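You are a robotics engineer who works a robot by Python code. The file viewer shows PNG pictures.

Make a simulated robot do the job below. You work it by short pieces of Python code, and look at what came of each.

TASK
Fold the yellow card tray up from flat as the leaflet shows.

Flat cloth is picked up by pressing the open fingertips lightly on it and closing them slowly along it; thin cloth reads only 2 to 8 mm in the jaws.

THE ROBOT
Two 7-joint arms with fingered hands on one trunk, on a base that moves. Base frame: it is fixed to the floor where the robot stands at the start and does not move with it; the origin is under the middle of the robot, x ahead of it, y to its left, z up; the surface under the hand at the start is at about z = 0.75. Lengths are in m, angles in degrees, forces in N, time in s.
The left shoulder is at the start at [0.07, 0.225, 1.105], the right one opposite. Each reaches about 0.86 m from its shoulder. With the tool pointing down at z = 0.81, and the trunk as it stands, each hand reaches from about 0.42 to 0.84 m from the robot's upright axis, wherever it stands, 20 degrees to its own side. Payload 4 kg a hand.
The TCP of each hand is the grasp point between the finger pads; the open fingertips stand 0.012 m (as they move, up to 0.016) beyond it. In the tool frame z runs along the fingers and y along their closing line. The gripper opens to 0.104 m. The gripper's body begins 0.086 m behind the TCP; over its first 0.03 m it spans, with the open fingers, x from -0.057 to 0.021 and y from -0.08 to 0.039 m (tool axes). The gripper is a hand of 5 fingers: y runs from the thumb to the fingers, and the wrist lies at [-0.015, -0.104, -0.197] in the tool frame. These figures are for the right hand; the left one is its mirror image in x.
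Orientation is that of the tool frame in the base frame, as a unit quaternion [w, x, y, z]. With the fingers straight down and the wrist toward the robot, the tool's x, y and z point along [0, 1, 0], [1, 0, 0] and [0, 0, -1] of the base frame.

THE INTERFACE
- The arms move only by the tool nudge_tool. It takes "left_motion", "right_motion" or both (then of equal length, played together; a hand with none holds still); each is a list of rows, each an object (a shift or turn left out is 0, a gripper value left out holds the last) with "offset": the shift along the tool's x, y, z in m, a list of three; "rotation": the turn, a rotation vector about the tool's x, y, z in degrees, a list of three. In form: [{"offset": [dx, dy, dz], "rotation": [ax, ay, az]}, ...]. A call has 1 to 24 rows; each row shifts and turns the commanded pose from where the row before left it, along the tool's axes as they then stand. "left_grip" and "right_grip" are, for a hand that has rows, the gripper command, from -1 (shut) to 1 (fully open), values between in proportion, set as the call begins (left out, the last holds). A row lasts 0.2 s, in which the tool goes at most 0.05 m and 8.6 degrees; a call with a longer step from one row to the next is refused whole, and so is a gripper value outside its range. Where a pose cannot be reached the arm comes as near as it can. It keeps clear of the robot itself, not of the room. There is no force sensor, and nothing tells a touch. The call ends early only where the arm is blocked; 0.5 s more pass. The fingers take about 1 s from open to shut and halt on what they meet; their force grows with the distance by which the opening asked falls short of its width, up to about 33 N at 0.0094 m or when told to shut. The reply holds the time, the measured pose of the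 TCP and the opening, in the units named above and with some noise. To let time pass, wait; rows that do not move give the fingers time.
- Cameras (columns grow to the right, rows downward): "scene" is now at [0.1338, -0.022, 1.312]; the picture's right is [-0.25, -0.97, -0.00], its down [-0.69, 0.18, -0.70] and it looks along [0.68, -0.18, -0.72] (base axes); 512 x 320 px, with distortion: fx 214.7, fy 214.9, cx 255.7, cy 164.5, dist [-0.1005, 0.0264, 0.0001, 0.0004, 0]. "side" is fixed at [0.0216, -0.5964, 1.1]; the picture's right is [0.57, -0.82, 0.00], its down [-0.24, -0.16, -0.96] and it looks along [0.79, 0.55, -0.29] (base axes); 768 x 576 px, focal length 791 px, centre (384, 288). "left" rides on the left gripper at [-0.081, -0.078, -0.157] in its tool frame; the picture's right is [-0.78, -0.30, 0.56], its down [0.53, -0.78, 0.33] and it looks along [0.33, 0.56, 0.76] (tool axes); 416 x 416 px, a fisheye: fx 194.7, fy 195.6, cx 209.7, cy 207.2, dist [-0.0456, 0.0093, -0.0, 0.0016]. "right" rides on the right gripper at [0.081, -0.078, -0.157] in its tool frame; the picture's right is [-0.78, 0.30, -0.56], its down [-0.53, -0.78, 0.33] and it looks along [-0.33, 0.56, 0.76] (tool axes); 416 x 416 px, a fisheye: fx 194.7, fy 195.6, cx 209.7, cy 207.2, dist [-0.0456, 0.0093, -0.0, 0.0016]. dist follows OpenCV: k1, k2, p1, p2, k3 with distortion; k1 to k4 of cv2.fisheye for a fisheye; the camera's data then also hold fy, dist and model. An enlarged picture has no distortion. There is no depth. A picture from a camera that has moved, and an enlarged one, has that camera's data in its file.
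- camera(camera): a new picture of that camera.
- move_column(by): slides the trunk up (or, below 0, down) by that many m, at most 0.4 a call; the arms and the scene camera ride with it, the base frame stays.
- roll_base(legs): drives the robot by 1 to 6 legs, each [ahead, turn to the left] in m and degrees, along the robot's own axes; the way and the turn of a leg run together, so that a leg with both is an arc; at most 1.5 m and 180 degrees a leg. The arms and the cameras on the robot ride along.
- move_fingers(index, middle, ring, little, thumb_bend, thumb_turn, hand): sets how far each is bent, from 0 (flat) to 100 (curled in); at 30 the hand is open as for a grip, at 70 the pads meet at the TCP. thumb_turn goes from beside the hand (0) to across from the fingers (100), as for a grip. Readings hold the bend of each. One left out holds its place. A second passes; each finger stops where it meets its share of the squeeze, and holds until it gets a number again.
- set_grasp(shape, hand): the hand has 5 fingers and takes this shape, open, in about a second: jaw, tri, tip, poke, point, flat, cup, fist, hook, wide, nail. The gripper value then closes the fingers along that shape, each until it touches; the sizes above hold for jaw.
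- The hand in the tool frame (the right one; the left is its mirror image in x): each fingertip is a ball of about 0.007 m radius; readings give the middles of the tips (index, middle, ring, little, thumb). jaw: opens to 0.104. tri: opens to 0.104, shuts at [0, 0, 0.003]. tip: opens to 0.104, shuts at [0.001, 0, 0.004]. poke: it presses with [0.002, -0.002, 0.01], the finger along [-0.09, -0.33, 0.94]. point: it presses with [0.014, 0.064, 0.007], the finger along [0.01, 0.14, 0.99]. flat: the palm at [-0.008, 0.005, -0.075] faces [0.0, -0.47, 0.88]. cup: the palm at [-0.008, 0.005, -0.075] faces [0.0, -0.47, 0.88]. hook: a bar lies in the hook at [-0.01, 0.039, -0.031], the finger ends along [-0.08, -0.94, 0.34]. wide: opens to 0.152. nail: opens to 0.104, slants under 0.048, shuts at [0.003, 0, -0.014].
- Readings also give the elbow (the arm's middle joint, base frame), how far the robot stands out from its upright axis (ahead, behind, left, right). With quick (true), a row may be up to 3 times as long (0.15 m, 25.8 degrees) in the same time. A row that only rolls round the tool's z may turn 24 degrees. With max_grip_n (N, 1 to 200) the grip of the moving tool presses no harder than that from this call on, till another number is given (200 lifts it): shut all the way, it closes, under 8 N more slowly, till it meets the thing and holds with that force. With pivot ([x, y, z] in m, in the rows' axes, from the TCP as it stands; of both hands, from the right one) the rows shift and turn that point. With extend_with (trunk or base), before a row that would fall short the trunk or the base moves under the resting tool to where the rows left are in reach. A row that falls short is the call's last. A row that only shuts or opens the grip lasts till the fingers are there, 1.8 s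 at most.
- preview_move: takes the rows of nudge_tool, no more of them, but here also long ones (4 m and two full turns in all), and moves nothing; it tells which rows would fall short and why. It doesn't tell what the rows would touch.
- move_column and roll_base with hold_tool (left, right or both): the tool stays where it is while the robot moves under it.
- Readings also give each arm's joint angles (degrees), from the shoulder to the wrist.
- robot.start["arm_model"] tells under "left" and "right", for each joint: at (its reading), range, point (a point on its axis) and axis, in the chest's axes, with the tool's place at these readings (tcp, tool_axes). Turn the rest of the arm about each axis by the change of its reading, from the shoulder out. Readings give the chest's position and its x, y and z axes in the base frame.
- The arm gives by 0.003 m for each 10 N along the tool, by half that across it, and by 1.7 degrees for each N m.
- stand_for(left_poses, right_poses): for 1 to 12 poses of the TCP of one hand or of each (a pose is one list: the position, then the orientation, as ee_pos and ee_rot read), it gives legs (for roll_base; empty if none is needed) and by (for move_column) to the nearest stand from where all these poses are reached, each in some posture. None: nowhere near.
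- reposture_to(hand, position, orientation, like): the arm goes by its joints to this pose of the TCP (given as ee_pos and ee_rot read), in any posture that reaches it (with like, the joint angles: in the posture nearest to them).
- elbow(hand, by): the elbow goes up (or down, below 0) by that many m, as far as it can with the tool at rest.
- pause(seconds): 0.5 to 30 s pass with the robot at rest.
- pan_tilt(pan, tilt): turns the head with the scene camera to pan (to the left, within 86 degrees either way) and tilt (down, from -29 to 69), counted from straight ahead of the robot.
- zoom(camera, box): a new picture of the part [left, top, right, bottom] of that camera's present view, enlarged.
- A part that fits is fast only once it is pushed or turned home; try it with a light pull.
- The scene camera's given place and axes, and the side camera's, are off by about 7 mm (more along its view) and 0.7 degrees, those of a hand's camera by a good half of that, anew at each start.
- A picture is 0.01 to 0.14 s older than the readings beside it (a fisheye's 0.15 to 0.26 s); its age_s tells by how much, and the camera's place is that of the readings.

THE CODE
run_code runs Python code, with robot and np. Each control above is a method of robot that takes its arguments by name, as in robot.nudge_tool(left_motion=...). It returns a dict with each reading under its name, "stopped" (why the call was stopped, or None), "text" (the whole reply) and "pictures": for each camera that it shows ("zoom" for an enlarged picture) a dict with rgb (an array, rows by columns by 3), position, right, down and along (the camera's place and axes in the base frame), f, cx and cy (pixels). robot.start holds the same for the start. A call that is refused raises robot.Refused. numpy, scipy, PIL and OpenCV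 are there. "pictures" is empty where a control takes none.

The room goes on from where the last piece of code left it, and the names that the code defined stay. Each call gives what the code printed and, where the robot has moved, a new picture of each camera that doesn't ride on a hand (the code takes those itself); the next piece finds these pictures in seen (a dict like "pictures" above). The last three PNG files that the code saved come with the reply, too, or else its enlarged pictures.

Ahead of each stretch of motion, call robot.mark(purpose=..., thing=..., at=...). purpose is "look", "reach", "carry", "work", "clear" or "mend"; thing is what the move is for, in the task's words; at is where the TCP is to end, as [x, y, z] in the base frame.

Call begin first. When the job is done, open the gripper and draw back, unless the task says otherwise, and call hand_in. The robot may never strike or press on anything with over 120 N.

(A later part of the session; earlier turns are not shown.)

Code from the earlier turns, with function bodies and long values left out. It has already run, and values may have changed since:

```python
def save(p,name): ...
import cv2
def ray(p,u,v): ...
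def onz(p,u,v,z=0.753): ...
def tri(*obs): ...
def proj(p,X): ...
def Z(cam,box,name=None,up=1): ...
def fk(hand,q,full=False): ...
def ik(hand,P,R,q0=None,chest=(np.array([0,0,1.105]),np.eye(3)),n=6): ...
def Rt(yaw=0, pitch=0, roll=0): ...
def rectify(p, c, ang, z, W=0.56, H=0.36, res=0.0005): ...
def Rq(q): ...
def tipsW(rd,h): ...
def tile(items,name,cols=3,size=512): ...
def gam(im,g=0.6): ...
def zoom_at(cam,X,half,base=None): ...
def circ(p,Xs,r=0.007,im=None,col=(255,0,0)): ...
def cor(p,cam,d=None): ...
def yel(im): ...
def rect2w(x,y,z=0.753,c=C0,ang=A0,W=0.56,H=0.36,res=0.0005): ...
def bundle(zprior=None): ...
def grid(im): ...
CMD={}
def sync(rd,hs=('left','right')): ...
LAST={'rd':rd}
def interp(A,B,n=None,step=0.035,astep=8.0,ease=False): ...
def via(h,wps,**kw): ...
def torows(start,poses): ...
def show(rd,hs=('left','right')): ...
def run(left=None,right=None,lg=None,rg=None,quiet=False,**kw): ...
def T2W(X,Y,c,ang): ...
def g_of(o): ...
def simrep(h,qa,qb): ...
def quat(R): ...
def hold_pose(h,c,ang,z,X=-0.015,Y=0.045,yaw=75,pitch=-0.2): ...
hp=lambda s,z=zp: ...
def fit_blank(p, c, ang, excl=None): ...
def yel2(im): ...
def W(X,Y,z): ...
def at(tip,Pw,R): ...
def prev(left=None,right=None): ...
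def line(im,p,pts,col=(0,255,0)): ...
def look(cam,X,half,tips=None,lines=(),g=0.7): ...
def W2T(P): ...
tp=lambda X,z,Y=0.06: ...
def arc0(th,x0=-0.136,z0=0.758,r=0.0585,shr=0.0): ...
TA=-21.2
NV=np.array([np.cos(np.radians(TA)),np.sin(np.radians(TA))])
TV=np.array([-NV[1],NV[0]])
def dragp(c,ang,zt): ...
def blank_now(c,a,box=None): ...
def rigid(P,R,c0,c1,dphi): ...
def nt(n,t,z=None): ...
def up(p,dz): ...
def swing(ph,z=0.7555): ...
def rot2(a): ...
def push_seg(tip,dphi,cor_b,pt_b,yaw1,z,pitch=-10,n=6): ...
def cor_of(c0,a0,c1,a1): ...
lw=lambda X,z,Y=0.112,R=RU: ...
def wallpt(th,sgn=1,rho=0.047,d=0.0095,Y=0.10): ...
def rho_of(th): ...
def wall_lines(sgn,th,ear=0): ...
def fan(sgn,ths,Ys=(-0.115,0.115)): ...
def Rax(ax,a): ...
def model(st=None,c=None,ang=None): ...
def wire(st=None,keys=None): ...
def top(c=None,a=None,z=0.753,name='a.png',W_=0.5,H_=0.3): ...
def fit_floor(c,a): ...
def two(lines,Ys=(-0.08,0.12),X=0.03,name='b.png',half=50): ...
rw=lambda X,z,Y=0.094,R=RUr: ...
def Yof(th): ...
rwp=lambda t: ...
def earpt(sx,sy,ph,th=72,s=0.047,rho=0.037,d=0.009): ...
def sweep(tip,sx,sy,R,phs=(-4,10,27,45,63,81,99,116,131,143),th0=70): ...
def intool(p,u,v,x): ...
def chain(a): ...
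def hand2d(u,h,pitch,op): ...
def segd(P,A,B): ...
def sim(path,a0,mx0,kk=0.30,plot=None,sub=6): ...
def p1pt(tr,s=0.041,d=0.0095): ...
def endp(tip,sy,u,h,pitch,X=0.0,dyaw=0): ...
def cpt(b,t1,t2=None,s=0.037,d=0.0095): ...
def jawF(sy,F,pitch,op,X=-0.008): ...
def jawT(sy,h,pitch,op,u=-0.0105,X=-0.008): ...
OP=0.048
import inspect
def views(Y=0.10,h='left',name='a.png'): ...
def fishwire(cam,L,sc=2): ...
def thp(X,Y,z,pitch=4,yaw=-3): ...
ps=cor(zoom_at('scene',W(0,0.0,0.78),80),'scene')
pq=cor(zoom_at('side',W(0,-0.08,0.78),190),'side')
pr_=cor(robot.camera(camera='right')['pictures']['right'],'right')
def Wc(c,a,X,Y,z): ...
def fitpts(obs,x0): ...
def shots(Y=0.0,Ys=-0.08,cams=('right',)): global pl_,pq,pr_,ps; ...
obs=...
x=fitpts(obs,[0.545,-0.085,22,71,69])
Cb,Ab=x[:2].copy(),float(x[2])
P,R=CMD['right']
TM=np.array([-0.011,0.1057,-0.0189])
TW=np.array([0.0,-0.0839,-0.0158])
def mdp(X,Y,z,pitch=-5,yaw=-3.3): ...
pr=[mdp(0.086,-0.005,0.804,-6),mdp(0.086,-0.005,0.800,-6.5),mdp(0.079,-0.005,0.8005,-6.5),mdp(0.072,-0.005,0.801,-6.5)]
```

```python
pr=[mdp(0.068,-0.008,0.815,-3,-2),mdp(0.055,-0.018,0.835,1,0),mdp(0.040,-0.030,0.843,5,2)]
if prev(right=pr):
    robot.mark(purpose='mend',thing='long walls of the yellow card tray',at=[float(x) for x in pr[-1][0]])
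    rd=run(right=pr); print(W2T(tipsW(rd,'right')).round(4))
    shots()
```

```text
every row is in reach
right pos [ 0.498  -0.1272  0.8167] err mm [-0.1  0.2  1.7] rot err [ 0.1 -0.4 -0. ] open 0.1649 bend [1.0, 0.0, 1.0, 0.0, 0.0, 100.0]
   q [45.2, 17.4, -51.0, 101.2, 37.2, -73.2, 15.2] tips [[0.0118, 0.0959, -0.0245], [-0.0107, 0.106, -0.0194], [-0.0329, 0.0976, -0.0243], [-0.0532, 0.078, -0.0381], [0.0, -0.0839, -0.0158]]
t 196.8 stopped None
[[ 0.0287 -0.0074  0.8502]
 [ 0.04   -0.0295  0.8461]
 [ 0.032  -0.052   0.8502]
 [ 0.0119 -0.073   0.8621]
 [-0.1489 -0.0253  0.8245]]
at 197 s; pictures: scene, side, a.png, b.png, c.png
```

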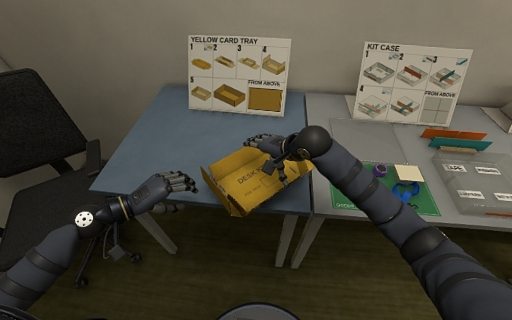

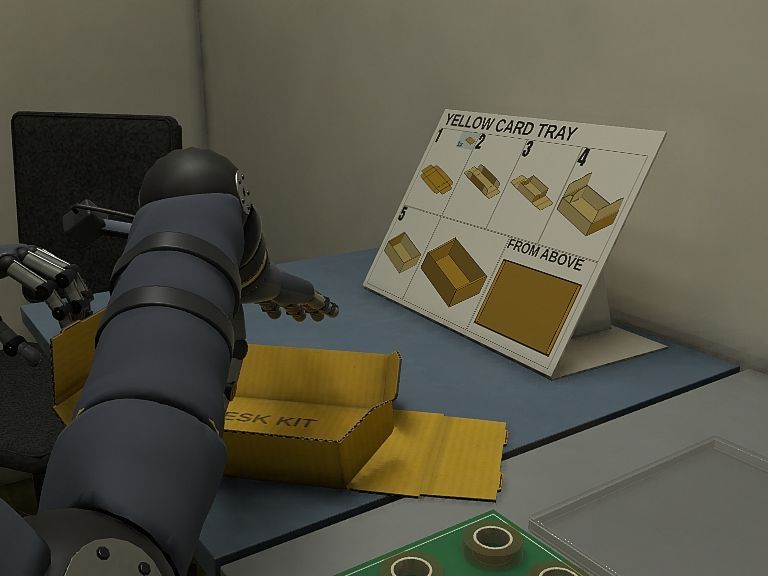

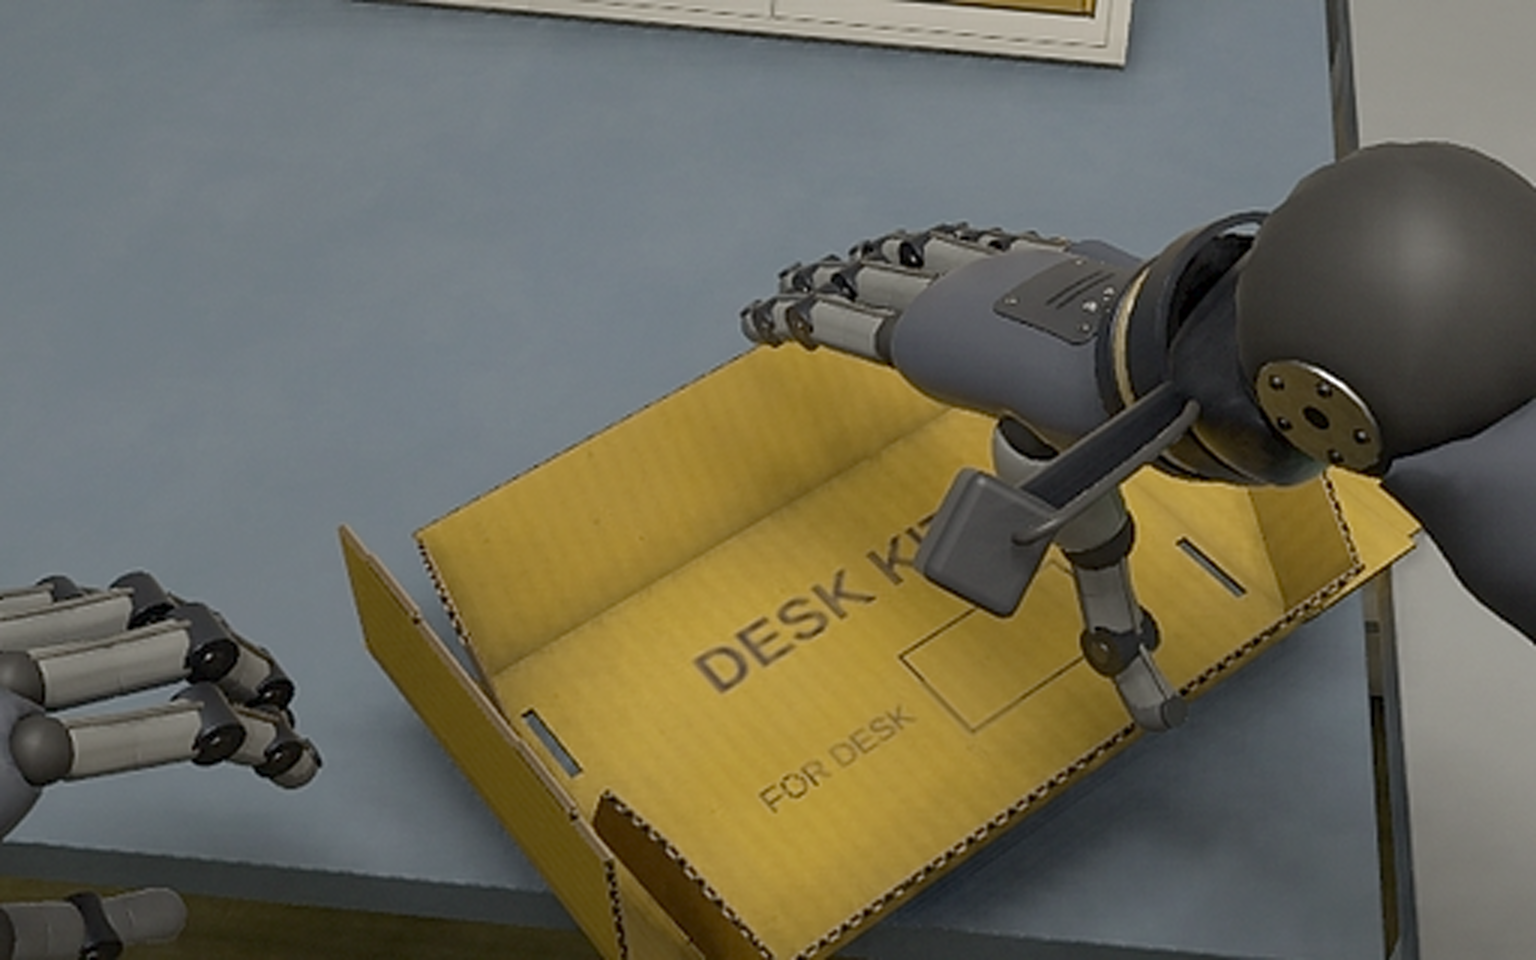

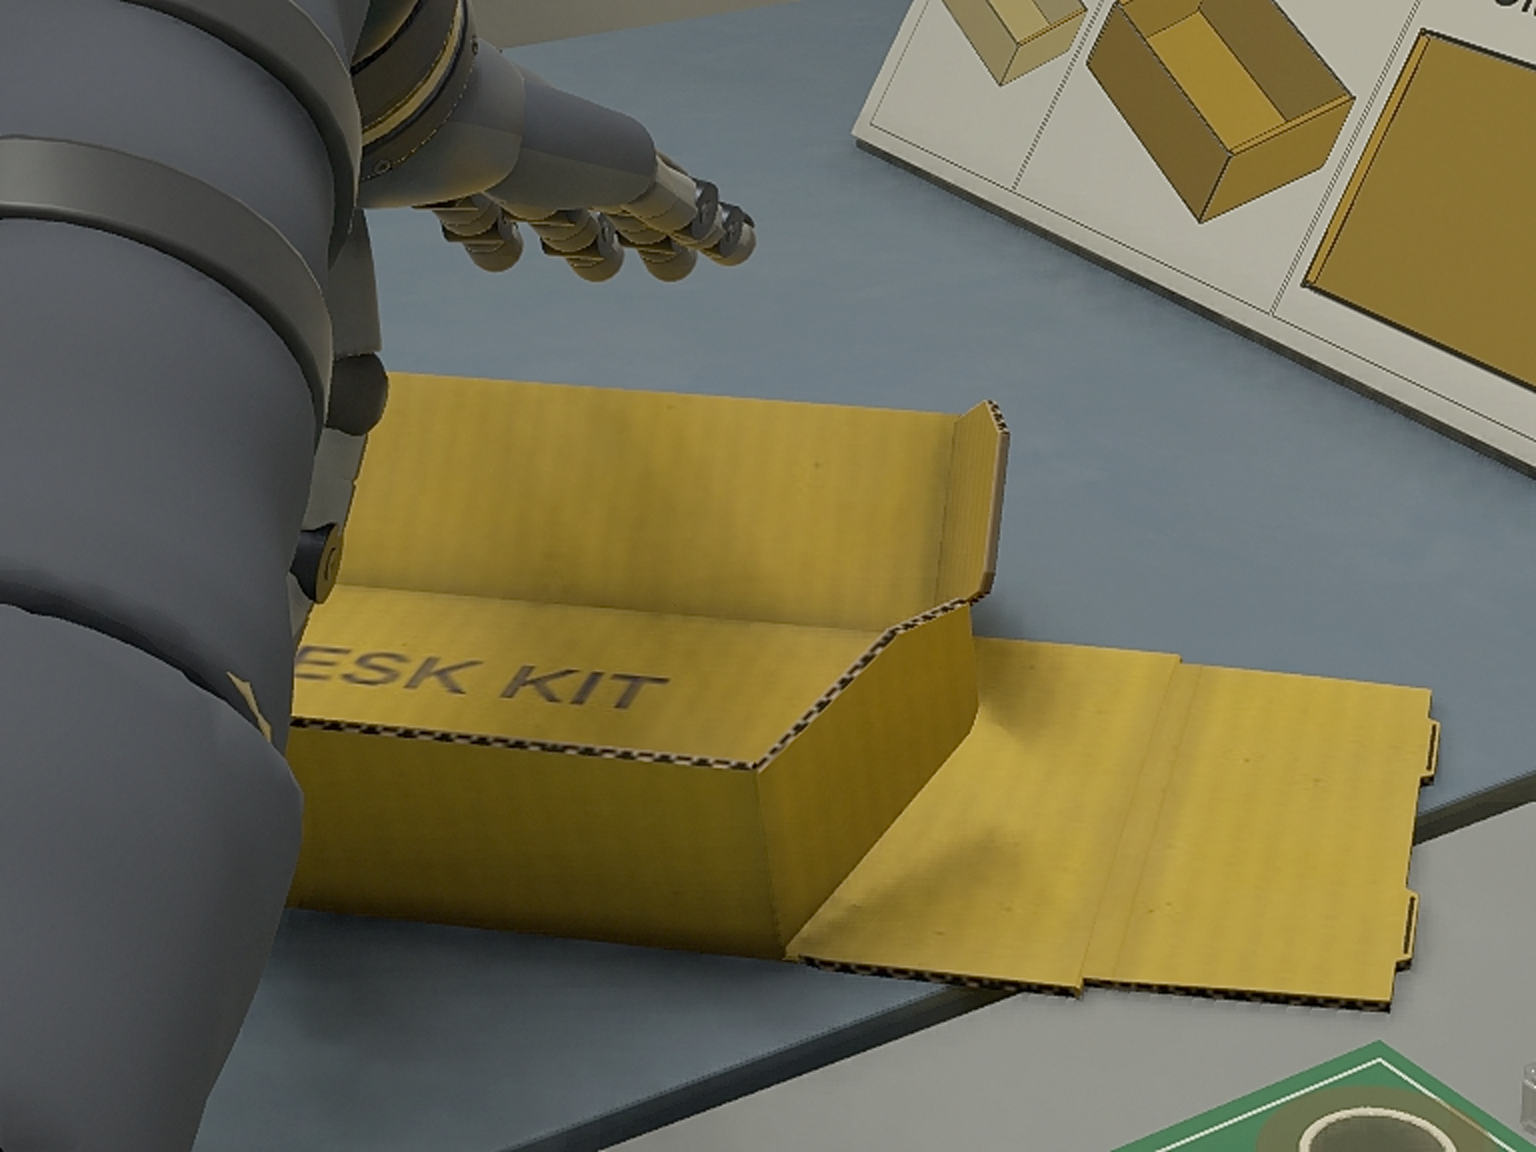

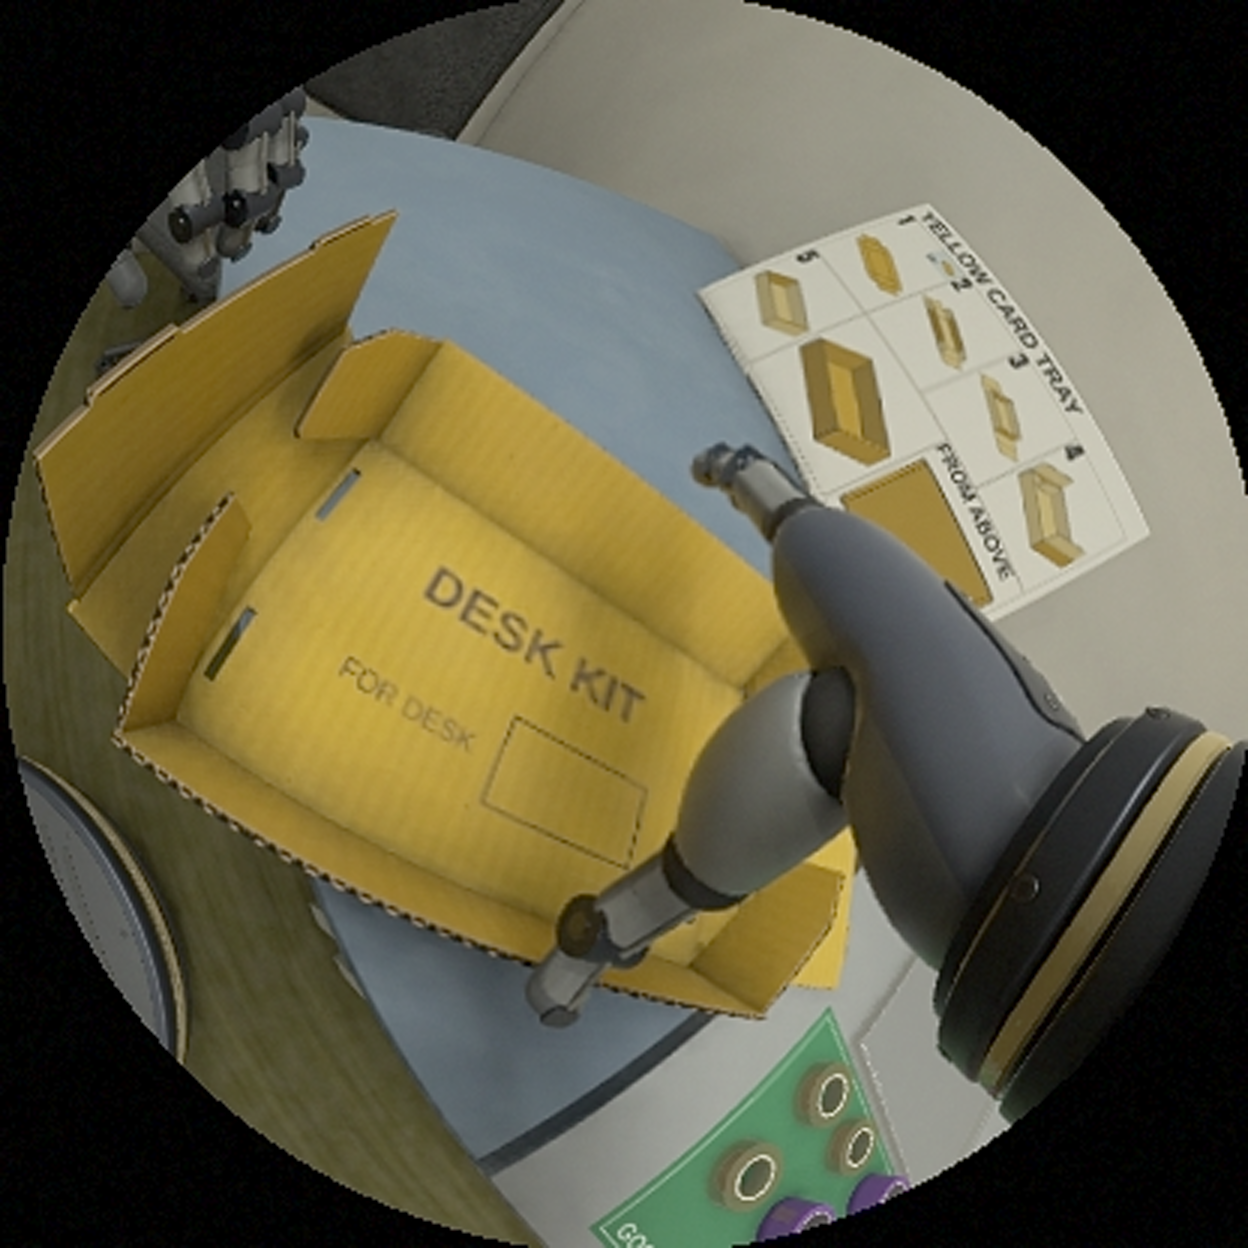

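```python
obs=[(pq,2,(957,414),('w',1,-1)),(pq,2,(757,767),('w',-1,-1)),(pq,2,(785,958),('p',-.078,-.116,.750)),(pq,2,(1082,985),('p',-.0775,-.178,.753)),(pq,2,(1181,655),('p',.0775,-.178,.753)),
     (pq,2,(1392,1002),('p',-.071,-.2405,.753)),(pq,2,(1431,689),('p',.071,-.2405,.753)),
     (ps,3,(1361,569),('w',-1,-1)),(ps,3,(416,535),('w',1,1)),(ps,3,(492,676),('p',.075,.115,.753)),
     (ps,3,(528,711),('p',.056,.112,.753)),(ps,3,(1181,540),('p',-.025,-.112,.753)),(ps,3,(1242,594),('p',-.056,-.112,.753)),
     (pr_,3,(117,740),('w',-1,1)),(pr_,3,(764,1016),('w',-1,-1)),(pr_,3,(442,341),('w',1,1)),(pr_,3,(378,438),('p',.075,.115,.753)),(pr_,3,(211,678),('p',-.056,.112,.753))]
x=fitpts(obs,[0.51,-0.1,21,50,67])
Cb,Ab=x[:2].copy(),float(x[2]); print(Cb@NV,Cb@TV,Ab-TA)
print(W2T(tipsW(LAST['rd'],'right')).round(4)); print(W2T(tipsW(LAST['rd'],'left')).round(4))
IL=np.array([-0.0053,0.0315,0.0042])
def lip(X,Y,z,pitch=15,roll=-10): return at(IL,W(X,Y,z),Rt(Ab-90,pitch,roll))
def corner(th): t=np.radians(th); return 0.0765+0.0585*np.cos(t)+0.0015*np.sin(t),0.7515+0.0585*np.sin(t)-0.0015*np.cos(t)
pl=via('left',[lip(0.085,0.185,0.842,33,-3),lip(0.128,0.150,0.826,24,-7),lip(0.137,0.095,0.803,17,-10),lip(0.134,0.052,0.789)])
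pr=via('right',[thp(-0.116,-0.008,0.816,8,3),thp(-0.113,-0.005,0.803,10,3)],n=2)
print(len(pl),len(pr)); prev(left=pl,right=pr)
for p in pl: print(W2T(np.array([p[0]+p[1]@IL,p[0]+p[1]@np.array([0.0004,-0.0324,0.0026])])).round(3).ravel())
```

```text
[ 0.5129 -0.1047 22.967  60.2049 67.2992] res mm [ 0.1 -0.5 -0.5  0.1  0.8  1.   0.5 -0.8  0.3  0.2  0.7 -0.9  0.7  0.3
  1.1 -0.2  0.7 -0.6 -1.   1.6 -0.7  0.4 -0.5 -0.2 -0.4 -0.5 -0.9 -1.8
 -0.3  0.5  0.9 -0.  -1.5  3.6 -0.3 -1.6]
0.5160789822508985 0.08785289148158108 44.16700853662262
[[ 0.0708 -0.004   0.8502]
 [ 0.0811 -0.0266  0.8461]
 [ 0.072  -0.0487  0.8502]
 [ 0.051  -0.0688  0.8621]
 [-0.1075 -0.014   0.8245]]
[[0.0226 0.1942 0.839 ]
 [0.0393 0.1945 0.8391]
 [0.0549 0.1968 0.8429]
 [0.0699 0.202  0.8534]
 [0.0284 0.2444 0.7995]]
8 4
every row is in reach
[0.054 0.191 0.841 0.059 0.243 0.804]
[0.085 0.185 0.842 0.091 0.239 0.808]
[0.107 0.167 0.834 0.112 0.224 0.805]
[0.128 0.15  0.826 0.134 0.209 0.801]
[0.133 0.122 0.815 0.138 0.183 0.793]
[0.137 0.095 0.803 0.143 0.156 0.785]
[0.136 0.073 0.796 0.141 0.135 0.779]
[0.134 0.052 0.789 0.14  0.114 0.773]
at 197 s; pictures: scene, side
```

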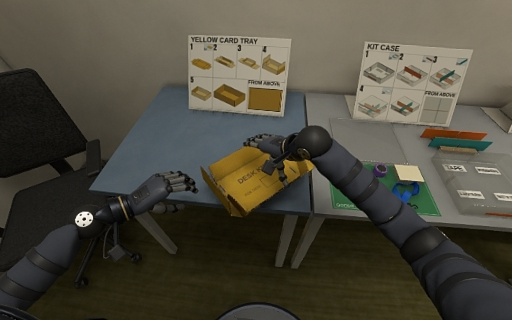

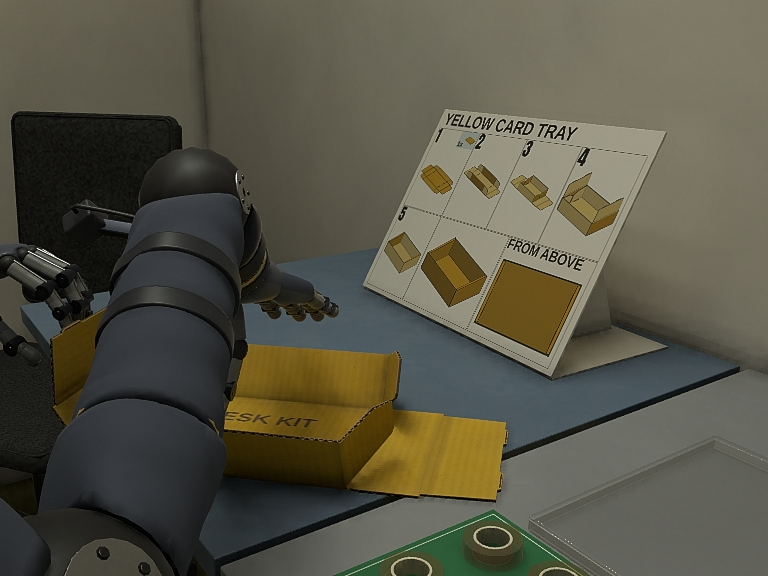

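```python
pl=via('left',[lip(0.085,0.187,0.842,33,-3),lip(0.124,0.150,0.828,24,-7),lip(0.130,0.095,0.808,17,-10),lip(0.124,0.052,0.796)])
pl+=[lip(0.1145,0.050,0.7964),lip(0.107,0.050,0.800),lip(0.0996,0.050,0.802),lip(0.0916,0.050,0.803),lip(0.0845,0.050,0.803)]
pr=via('right',[thp(-0.118,-0.010,0.816,8,1),thp(-0.116,-0.008,0.803,10,0)],n=3)
pr+=[thp(-0.114,-0.008,0.803,10,0),thp(-0.112,-0.008,0.803,10,0),thp(-0.110,-0.008,0.803,10,0),thp(-0.109,-0.008,0.8035,10,0),thp(-0.102,-0.008,0.806,10,0),thp(-0.094,-0.008,0.8075,10,0),thp(-0.086,-0.008,0.808,10,0)]
print(len(pl),len(pr))
if len(pl)==len(pr) and prev(left=pl,right=pr):
    robot.mark(purpose='work',thing='long walls of the yellow card tray',at=[float(x) for x in pl[-1][0]])
    rd=run(left=pl,right=pr); print(W2T(tipsW(rd,'right')).round(4)); print(W2T(tipsW(rd,'left')).round(4))
    L=wire({'wl':90,'wr':90},['wl','wr','floor'])
    a=cv2.resize(look('scene',W(0,0.02,0.78),75,None,L),None,fx=1.5,fy=1.5)
    tile([fishwire('right',L,1.8),a,fishwire('left',L,1.5),look('side',W(0.0,-0.03,0.80),150,tipsW(LAST['rd'],'right'),L)],'a.png',2)
```

```text
13 13
every row is in reach
left pos [0.5639 0.0046 0.7978] err mm [-0.6 -0.8 -0.2] rot err [0.2 0.1 0. ] open 0.0478 bend [51.0, 51.0, 51.0, 51.0, 51.0, 100.0]
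   q [34.0, 45.9, -36.3, 96.7, 81.6, -53.0, -21.1] tips [[-0.0053, 0.0315, 0.0042], [0.0114, 0.0313, 0.0039], [0.027, 0.0319, -0.0005], [0.0419, 0.0345, -0.012], [0.0004, -0.0324, 0.0026]]
right pos [ 0.5143 -0.1125  0.8076] err mm [-1.2 -0.2  0.6] rot err [-0.1  0.2 -0.1] open 0.1655 bend [1.0, 0.0, 1.0, 0.0, 0.0, 100.0]
   q [43.3, 15.8, -51.3, 98.9, 34.3, -66.7, 14.3] tips [[0.0118, 0.0959, -0.0245], [-0.0107, 0.106, -0.0194], [-0.0329, 0.0976, -0.0243], [-0.0532, 0.078, -0.0381], [0.0, -0.0839, -0.0158]]
t 199.7 stopped None
[[ 0.0886  0.0039  0.848 ]
 [ 0.0994 -0.0186  0.8447]
 [ 0.0902 -0.0408  0.8481]
 [ 0.0685 -0.0611  0.8584]
 [-0.0871 -0.0075  0.8089]]
[[0.0837 0.0495 0.8027]
 [0.1002 0.049  0.8002]
 [0.1163 0.0489 0.8019]
 [0.133  0.0486 0.811 ]
 [0.0895 0.1114 0.787 ]]
at 200 s; pictures: scene, side, a.png
```

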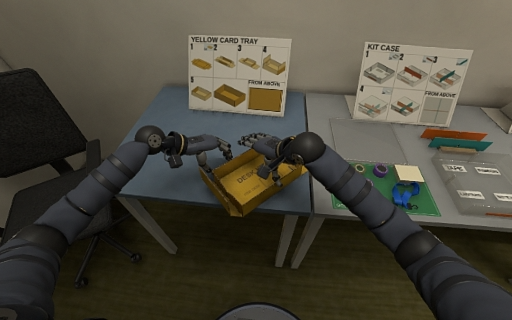

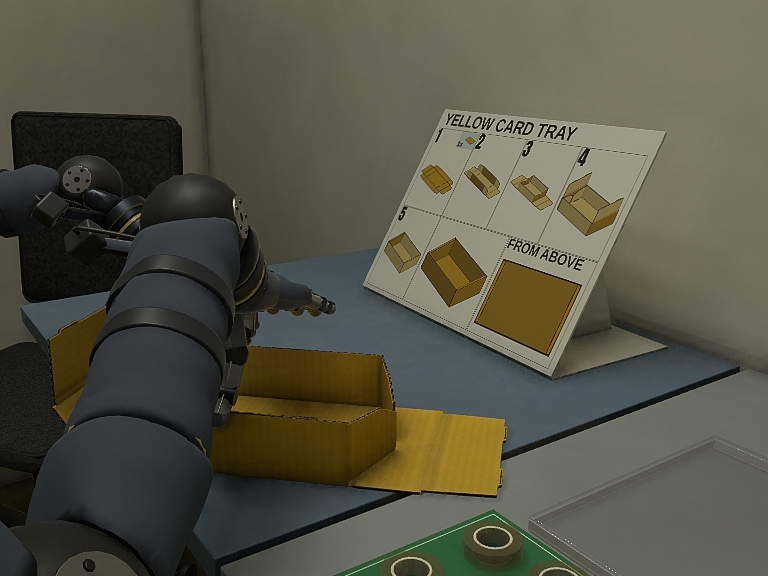

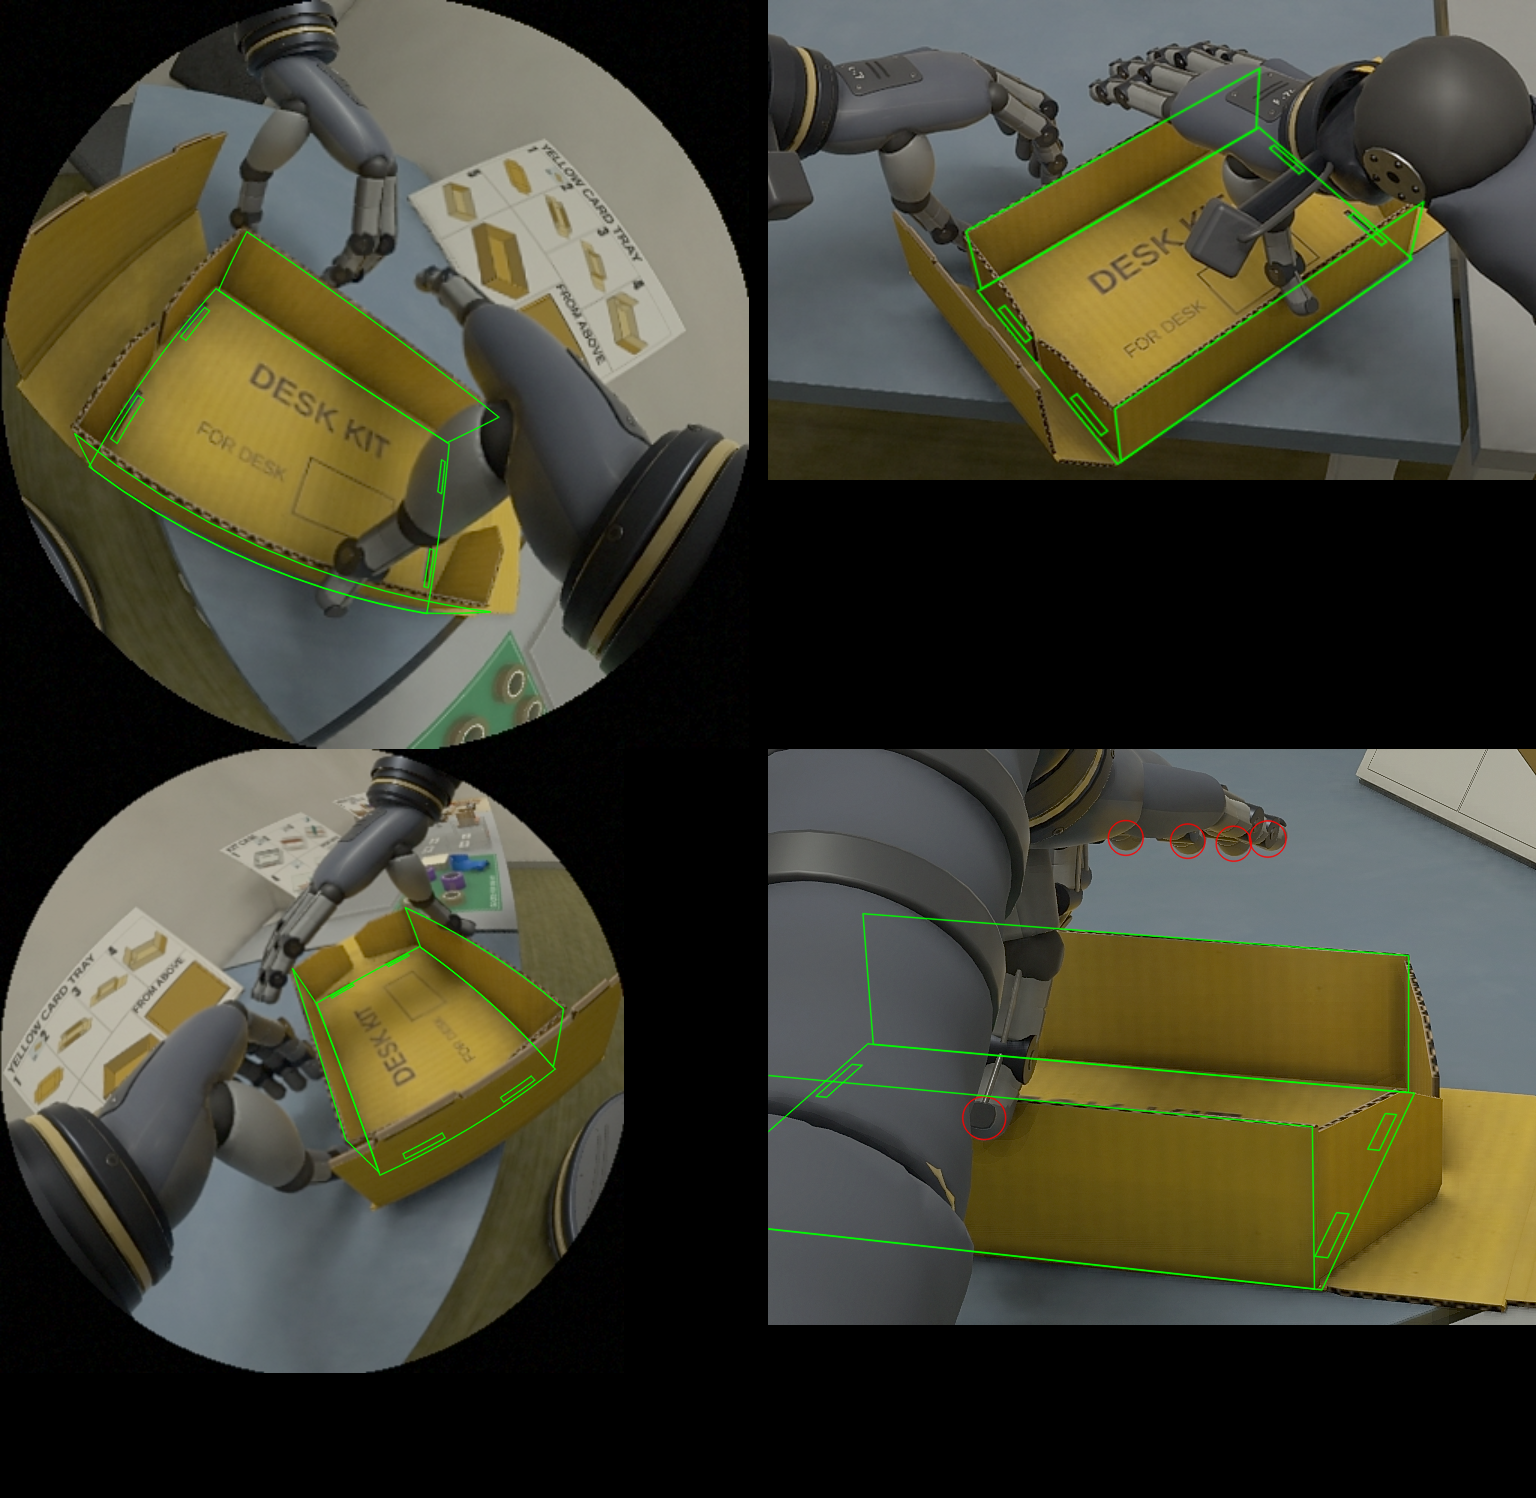

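```python
pr=[thp(-0.086,-0.008,0.808,7.5,0),thp(-0.0858,-0.008,0.8075,5,0),thp(-0.0852,-0.008,0.8065,3.6,0),thp(-0.0848,-0.008,0.8055,3.0,0),thp(-0.0848,-0.008,0.805,3.0,0)]
if prev(right=pr):
    robot.mark(purpose='work',thing='long walls of the yellow card tray',at=[float(x) for x in pr[-1][0]])
    rd=run(right=pr,rg=1); print(W2T(tipsW(rd,'right')).round(4))
    a=cv2.resize(look('scene',W(0,0.02,0.78),75,None,L),None,fx=1.5,fy=1.5)
    tile([fishwire('right',L,1.8),a,cv2.resize(look('left',W(0.04,-0.02,0.81),60),(600,600)),look('side',W(0.0,-0.03,0.80),150,None,L)],'a.png',2)
```

```text
every row is in reach
right pos [ 0.5128 -0.1126  0.797 ] err mm [-3.1 -0.4  3.4] rot err [-0.3  0.4  0. ] open 0.1519 bend [14.0, 16.0, 13.0, 1.0, 0.0, 100.0]
   q [46.7, 13.0, -52.8, 93.6, 37.0, -72.6, 13.4] tips [[0.0059, 0.0831, -0.0151], [-0.0118, 0.0829, -0.0127], [-0.0273, 0.084, -0.0171], [-0.0453, 0.0766, -0.0345], [0.0, -0.0839, -0.0158]]
t 201.3 stopped None
[[ 0.0792 -0.0012  0.8158]
 [ 0.0791 -0.0189  0.8134]
 [ 0.08   -0.0344  0.8179]
 [ 0.0718 -0.0524  0.8349]
 [-0.0877 -0.0072  0.8091]]
at 201 s; pictures: scene, side, a.png
```

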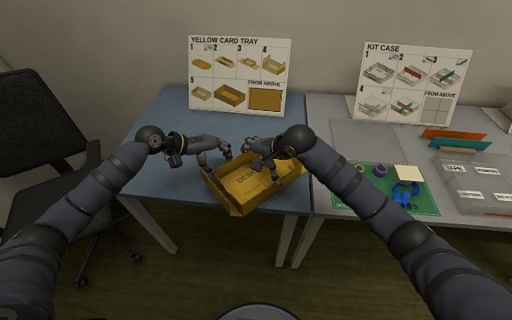

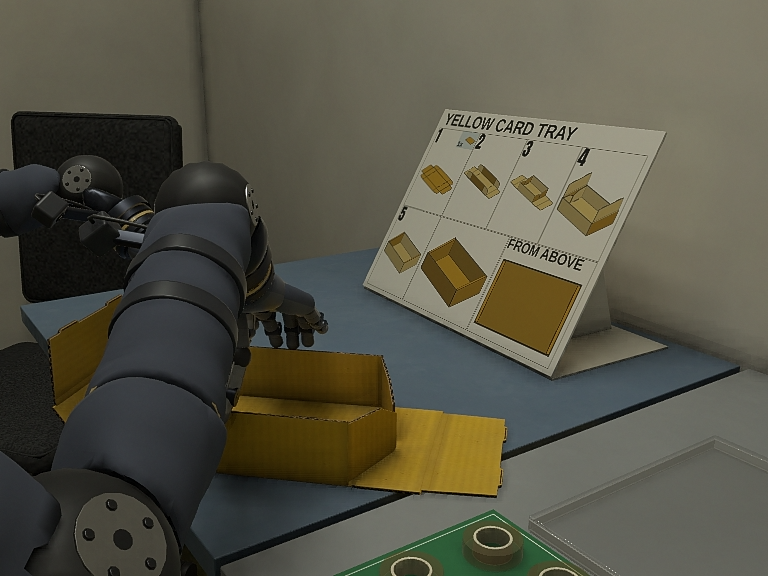

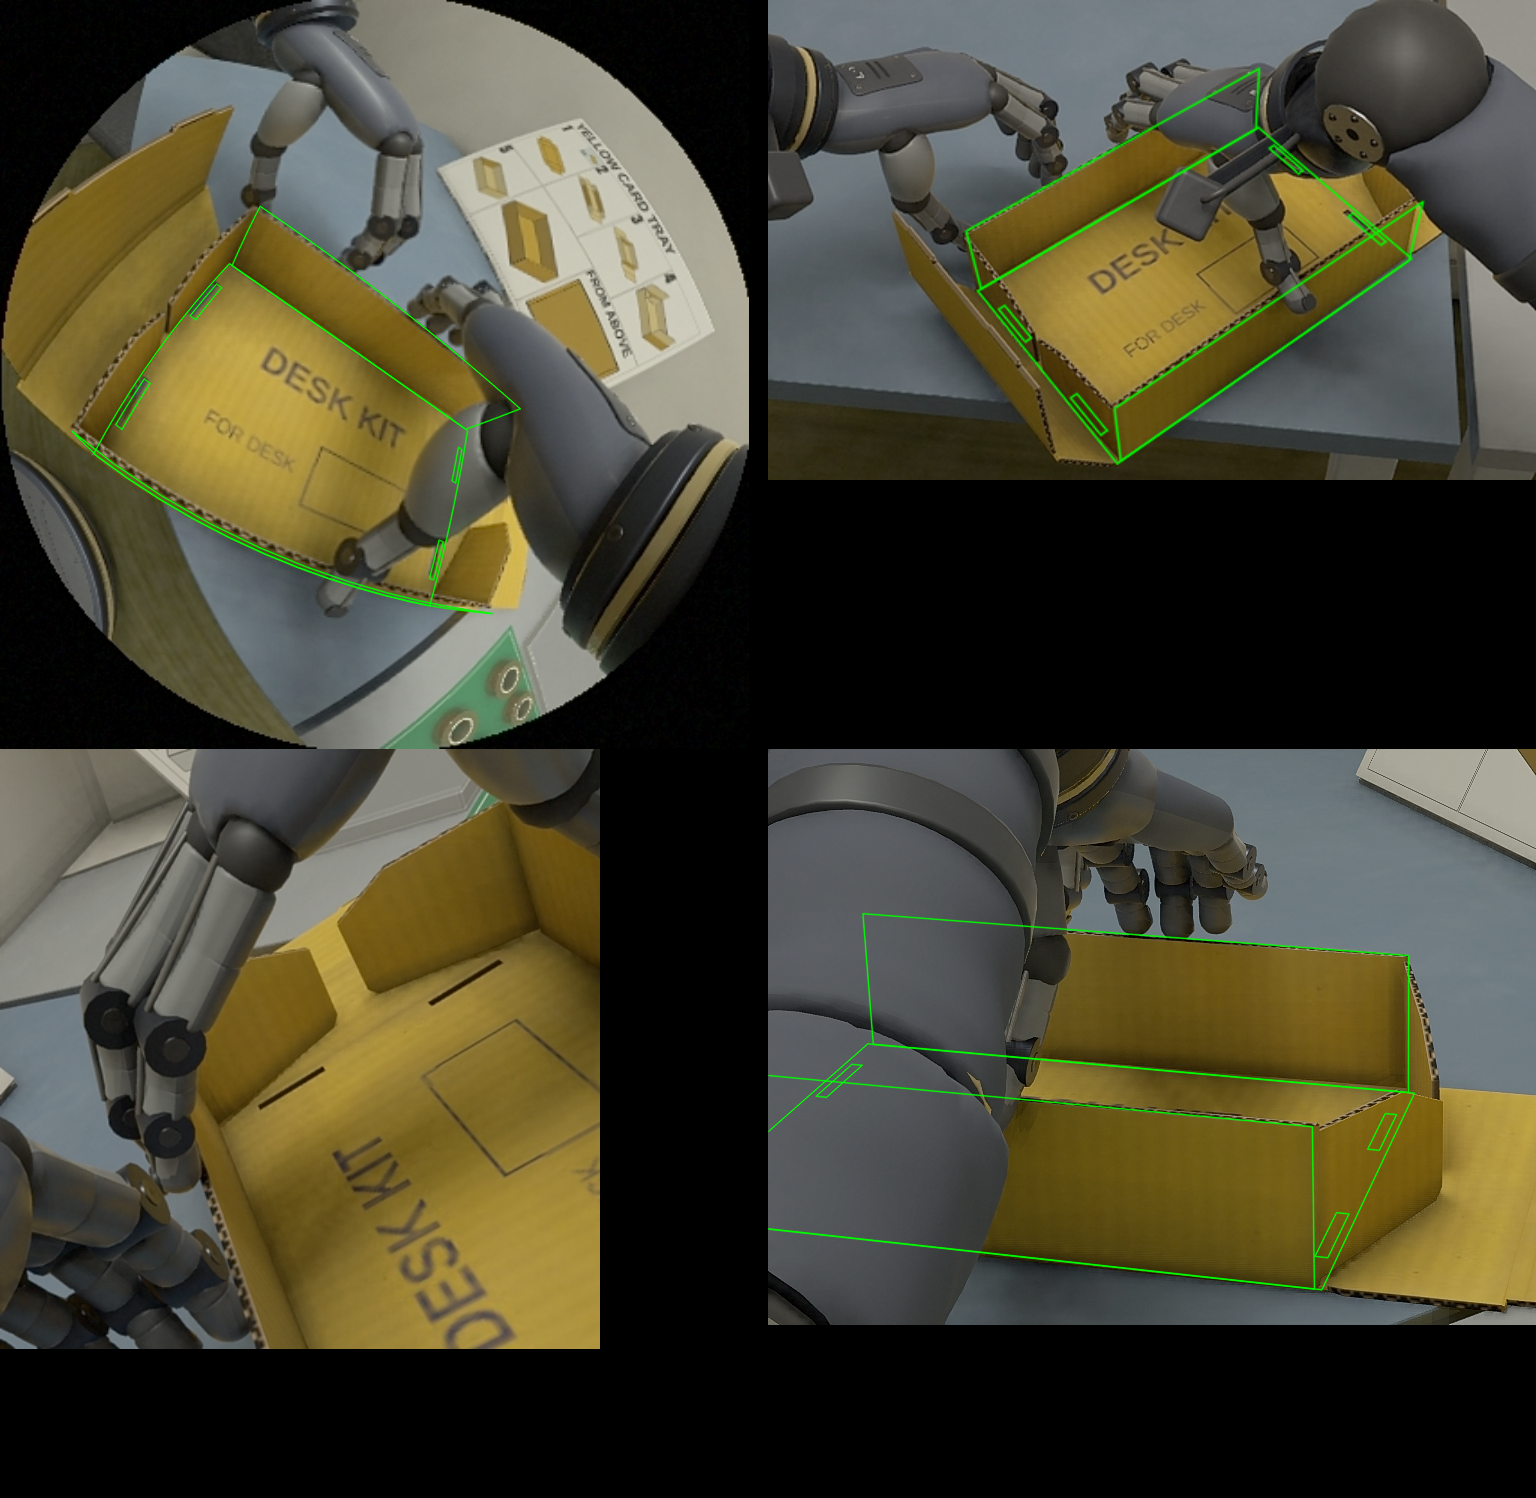

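```python
pr=[thp(-0.0848,-0.008,0.805,2.4,0),thp(-0.0848,-0.008,0.805,1.8,0)]
c0=CMD['left']
pl=[c0,c0]+via('left',[lip(0.108,0.070,0.809,16,-10),lip(0.116,0.115,0.820,21,-8),lip(0.110,0.155,0.832,28,-5),lip(0.075,0.188,0.840,35,-2),jawF(1,(-0.070,0.088),40,OP,X=0.03),jawF(1,(-0.064,0.089),40,OP)],step=0.045) if 'step' in inspect.signature(interp).parameters else None
print(len(pl))
if prev(left=pl,right=pr):
    robot.mark(purpose='reach',thing='end wall of the yellow card tray',at=[float(x) for x in pl[-1][0]])
    rd=run(left=pl,right=pr); print(W2T(tipsW(rd,'right')).round(4)); print(W2T(tipsW(rd,'left')).round(4))
    L=wire({'wl':90,'wr':90,'on':50,'r1n':20,'r2n':20},['wl','wr','floor','on','r2n'])
    a=cv2.resize(look('scene',W(0,0.06,0.78),75,None,L),None,fx=1.5,fy=1.5)
    tile([fishwire('right',L,1.8),a,fishwire('left',L,1.5),look('side',W(0.0,-0.03,0.80),150,None,L)],'a.png',2)
```

```text
11
every row is in reach
left pos [0.4222 0.0846 0.8229] err mm [-2.3  1.1 -0.7] rot err [-0.1  0.1 -0.2] open 0.0485 bend [51.0, 51.0, 51.0, 51.0, 51.0, 100.0]
   q [-31.2, 59.0, 2.3, 129.5, 110.3, -15.9, -63.3] tips [[-0.0053, 0.0315, 0.0042], [0.0114, 0.0313, 0.0039], [0.027, 0.0319, -0.0005], [0.0419, 0.0345, -0.012], [0.0004, -0.0324, 0.0026]]
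right pos [ 0.5142 -0.1119  0.7958] err mm [-1.4  0.4  4. ] rot err [-0.2 -0.1  0.4] open 0.1517 bend [14.0, 16.0, 13.0, 0.0, 0.0, 100.0]
   q [47.4, 12.4, -53.0, 92.6, 37.4, -73.3, 13.1] tips [[0.0063, 0.0826, -0.0142], [-0.0118, 0.0829, -0.0127], [-0.0273, 0.084, -0.0171], [-0.0458, 0.0756, -0.0357], [0.0003, -0.0841, -0.0152]]
t 204.1 stopped None
[[ 0.0804 -0.0002  0.8125]
 [ 0.0809 -0.0183  0.8111]
 [ 0.082  -0.0338  0.8156]
 [ 0.0731 -0.0523  0.834 ]
 [-0.0862 -0.0073  0.8084]]
[[-0.015   0.1829  0.84  ]
 [ 0.0017  0.1832  0.84  ]
 [ 0.0173  0.1855  0.8438]
 [ 0.0322  0.1909  0.8542]
 [-0.0092  0.2328  0.8001]]
at 204 s; pictures: scene, side, a.png
```

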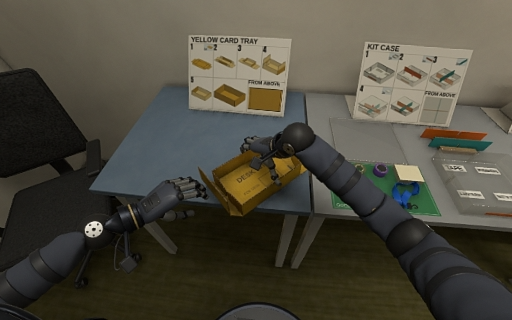

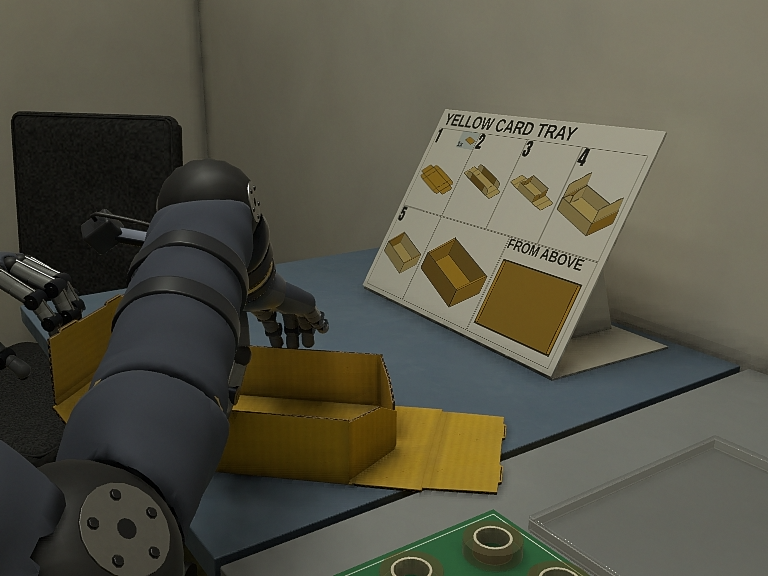

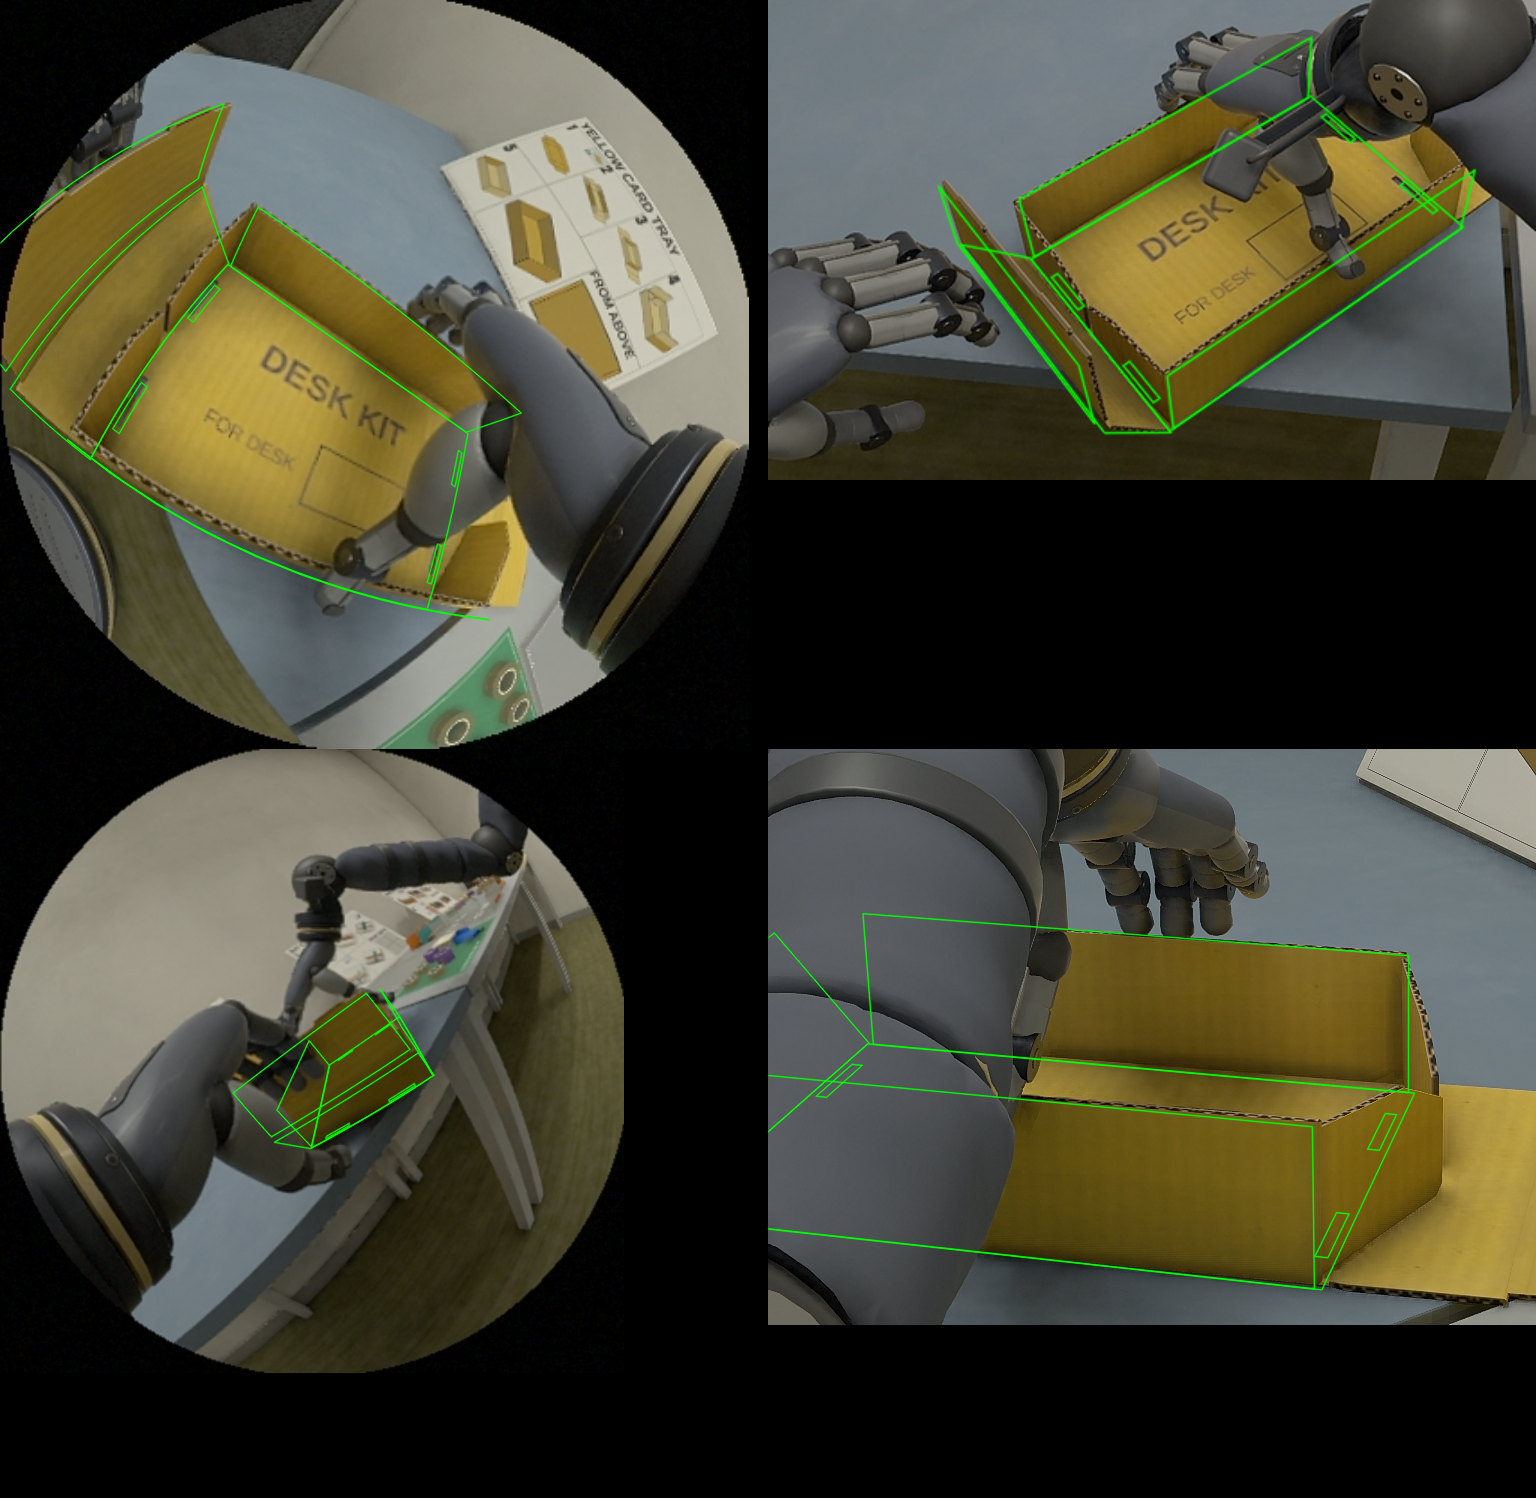

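```python
shots(0.03)
```

```text
at 204 s; pictures: a.png, b.png, c.png
```

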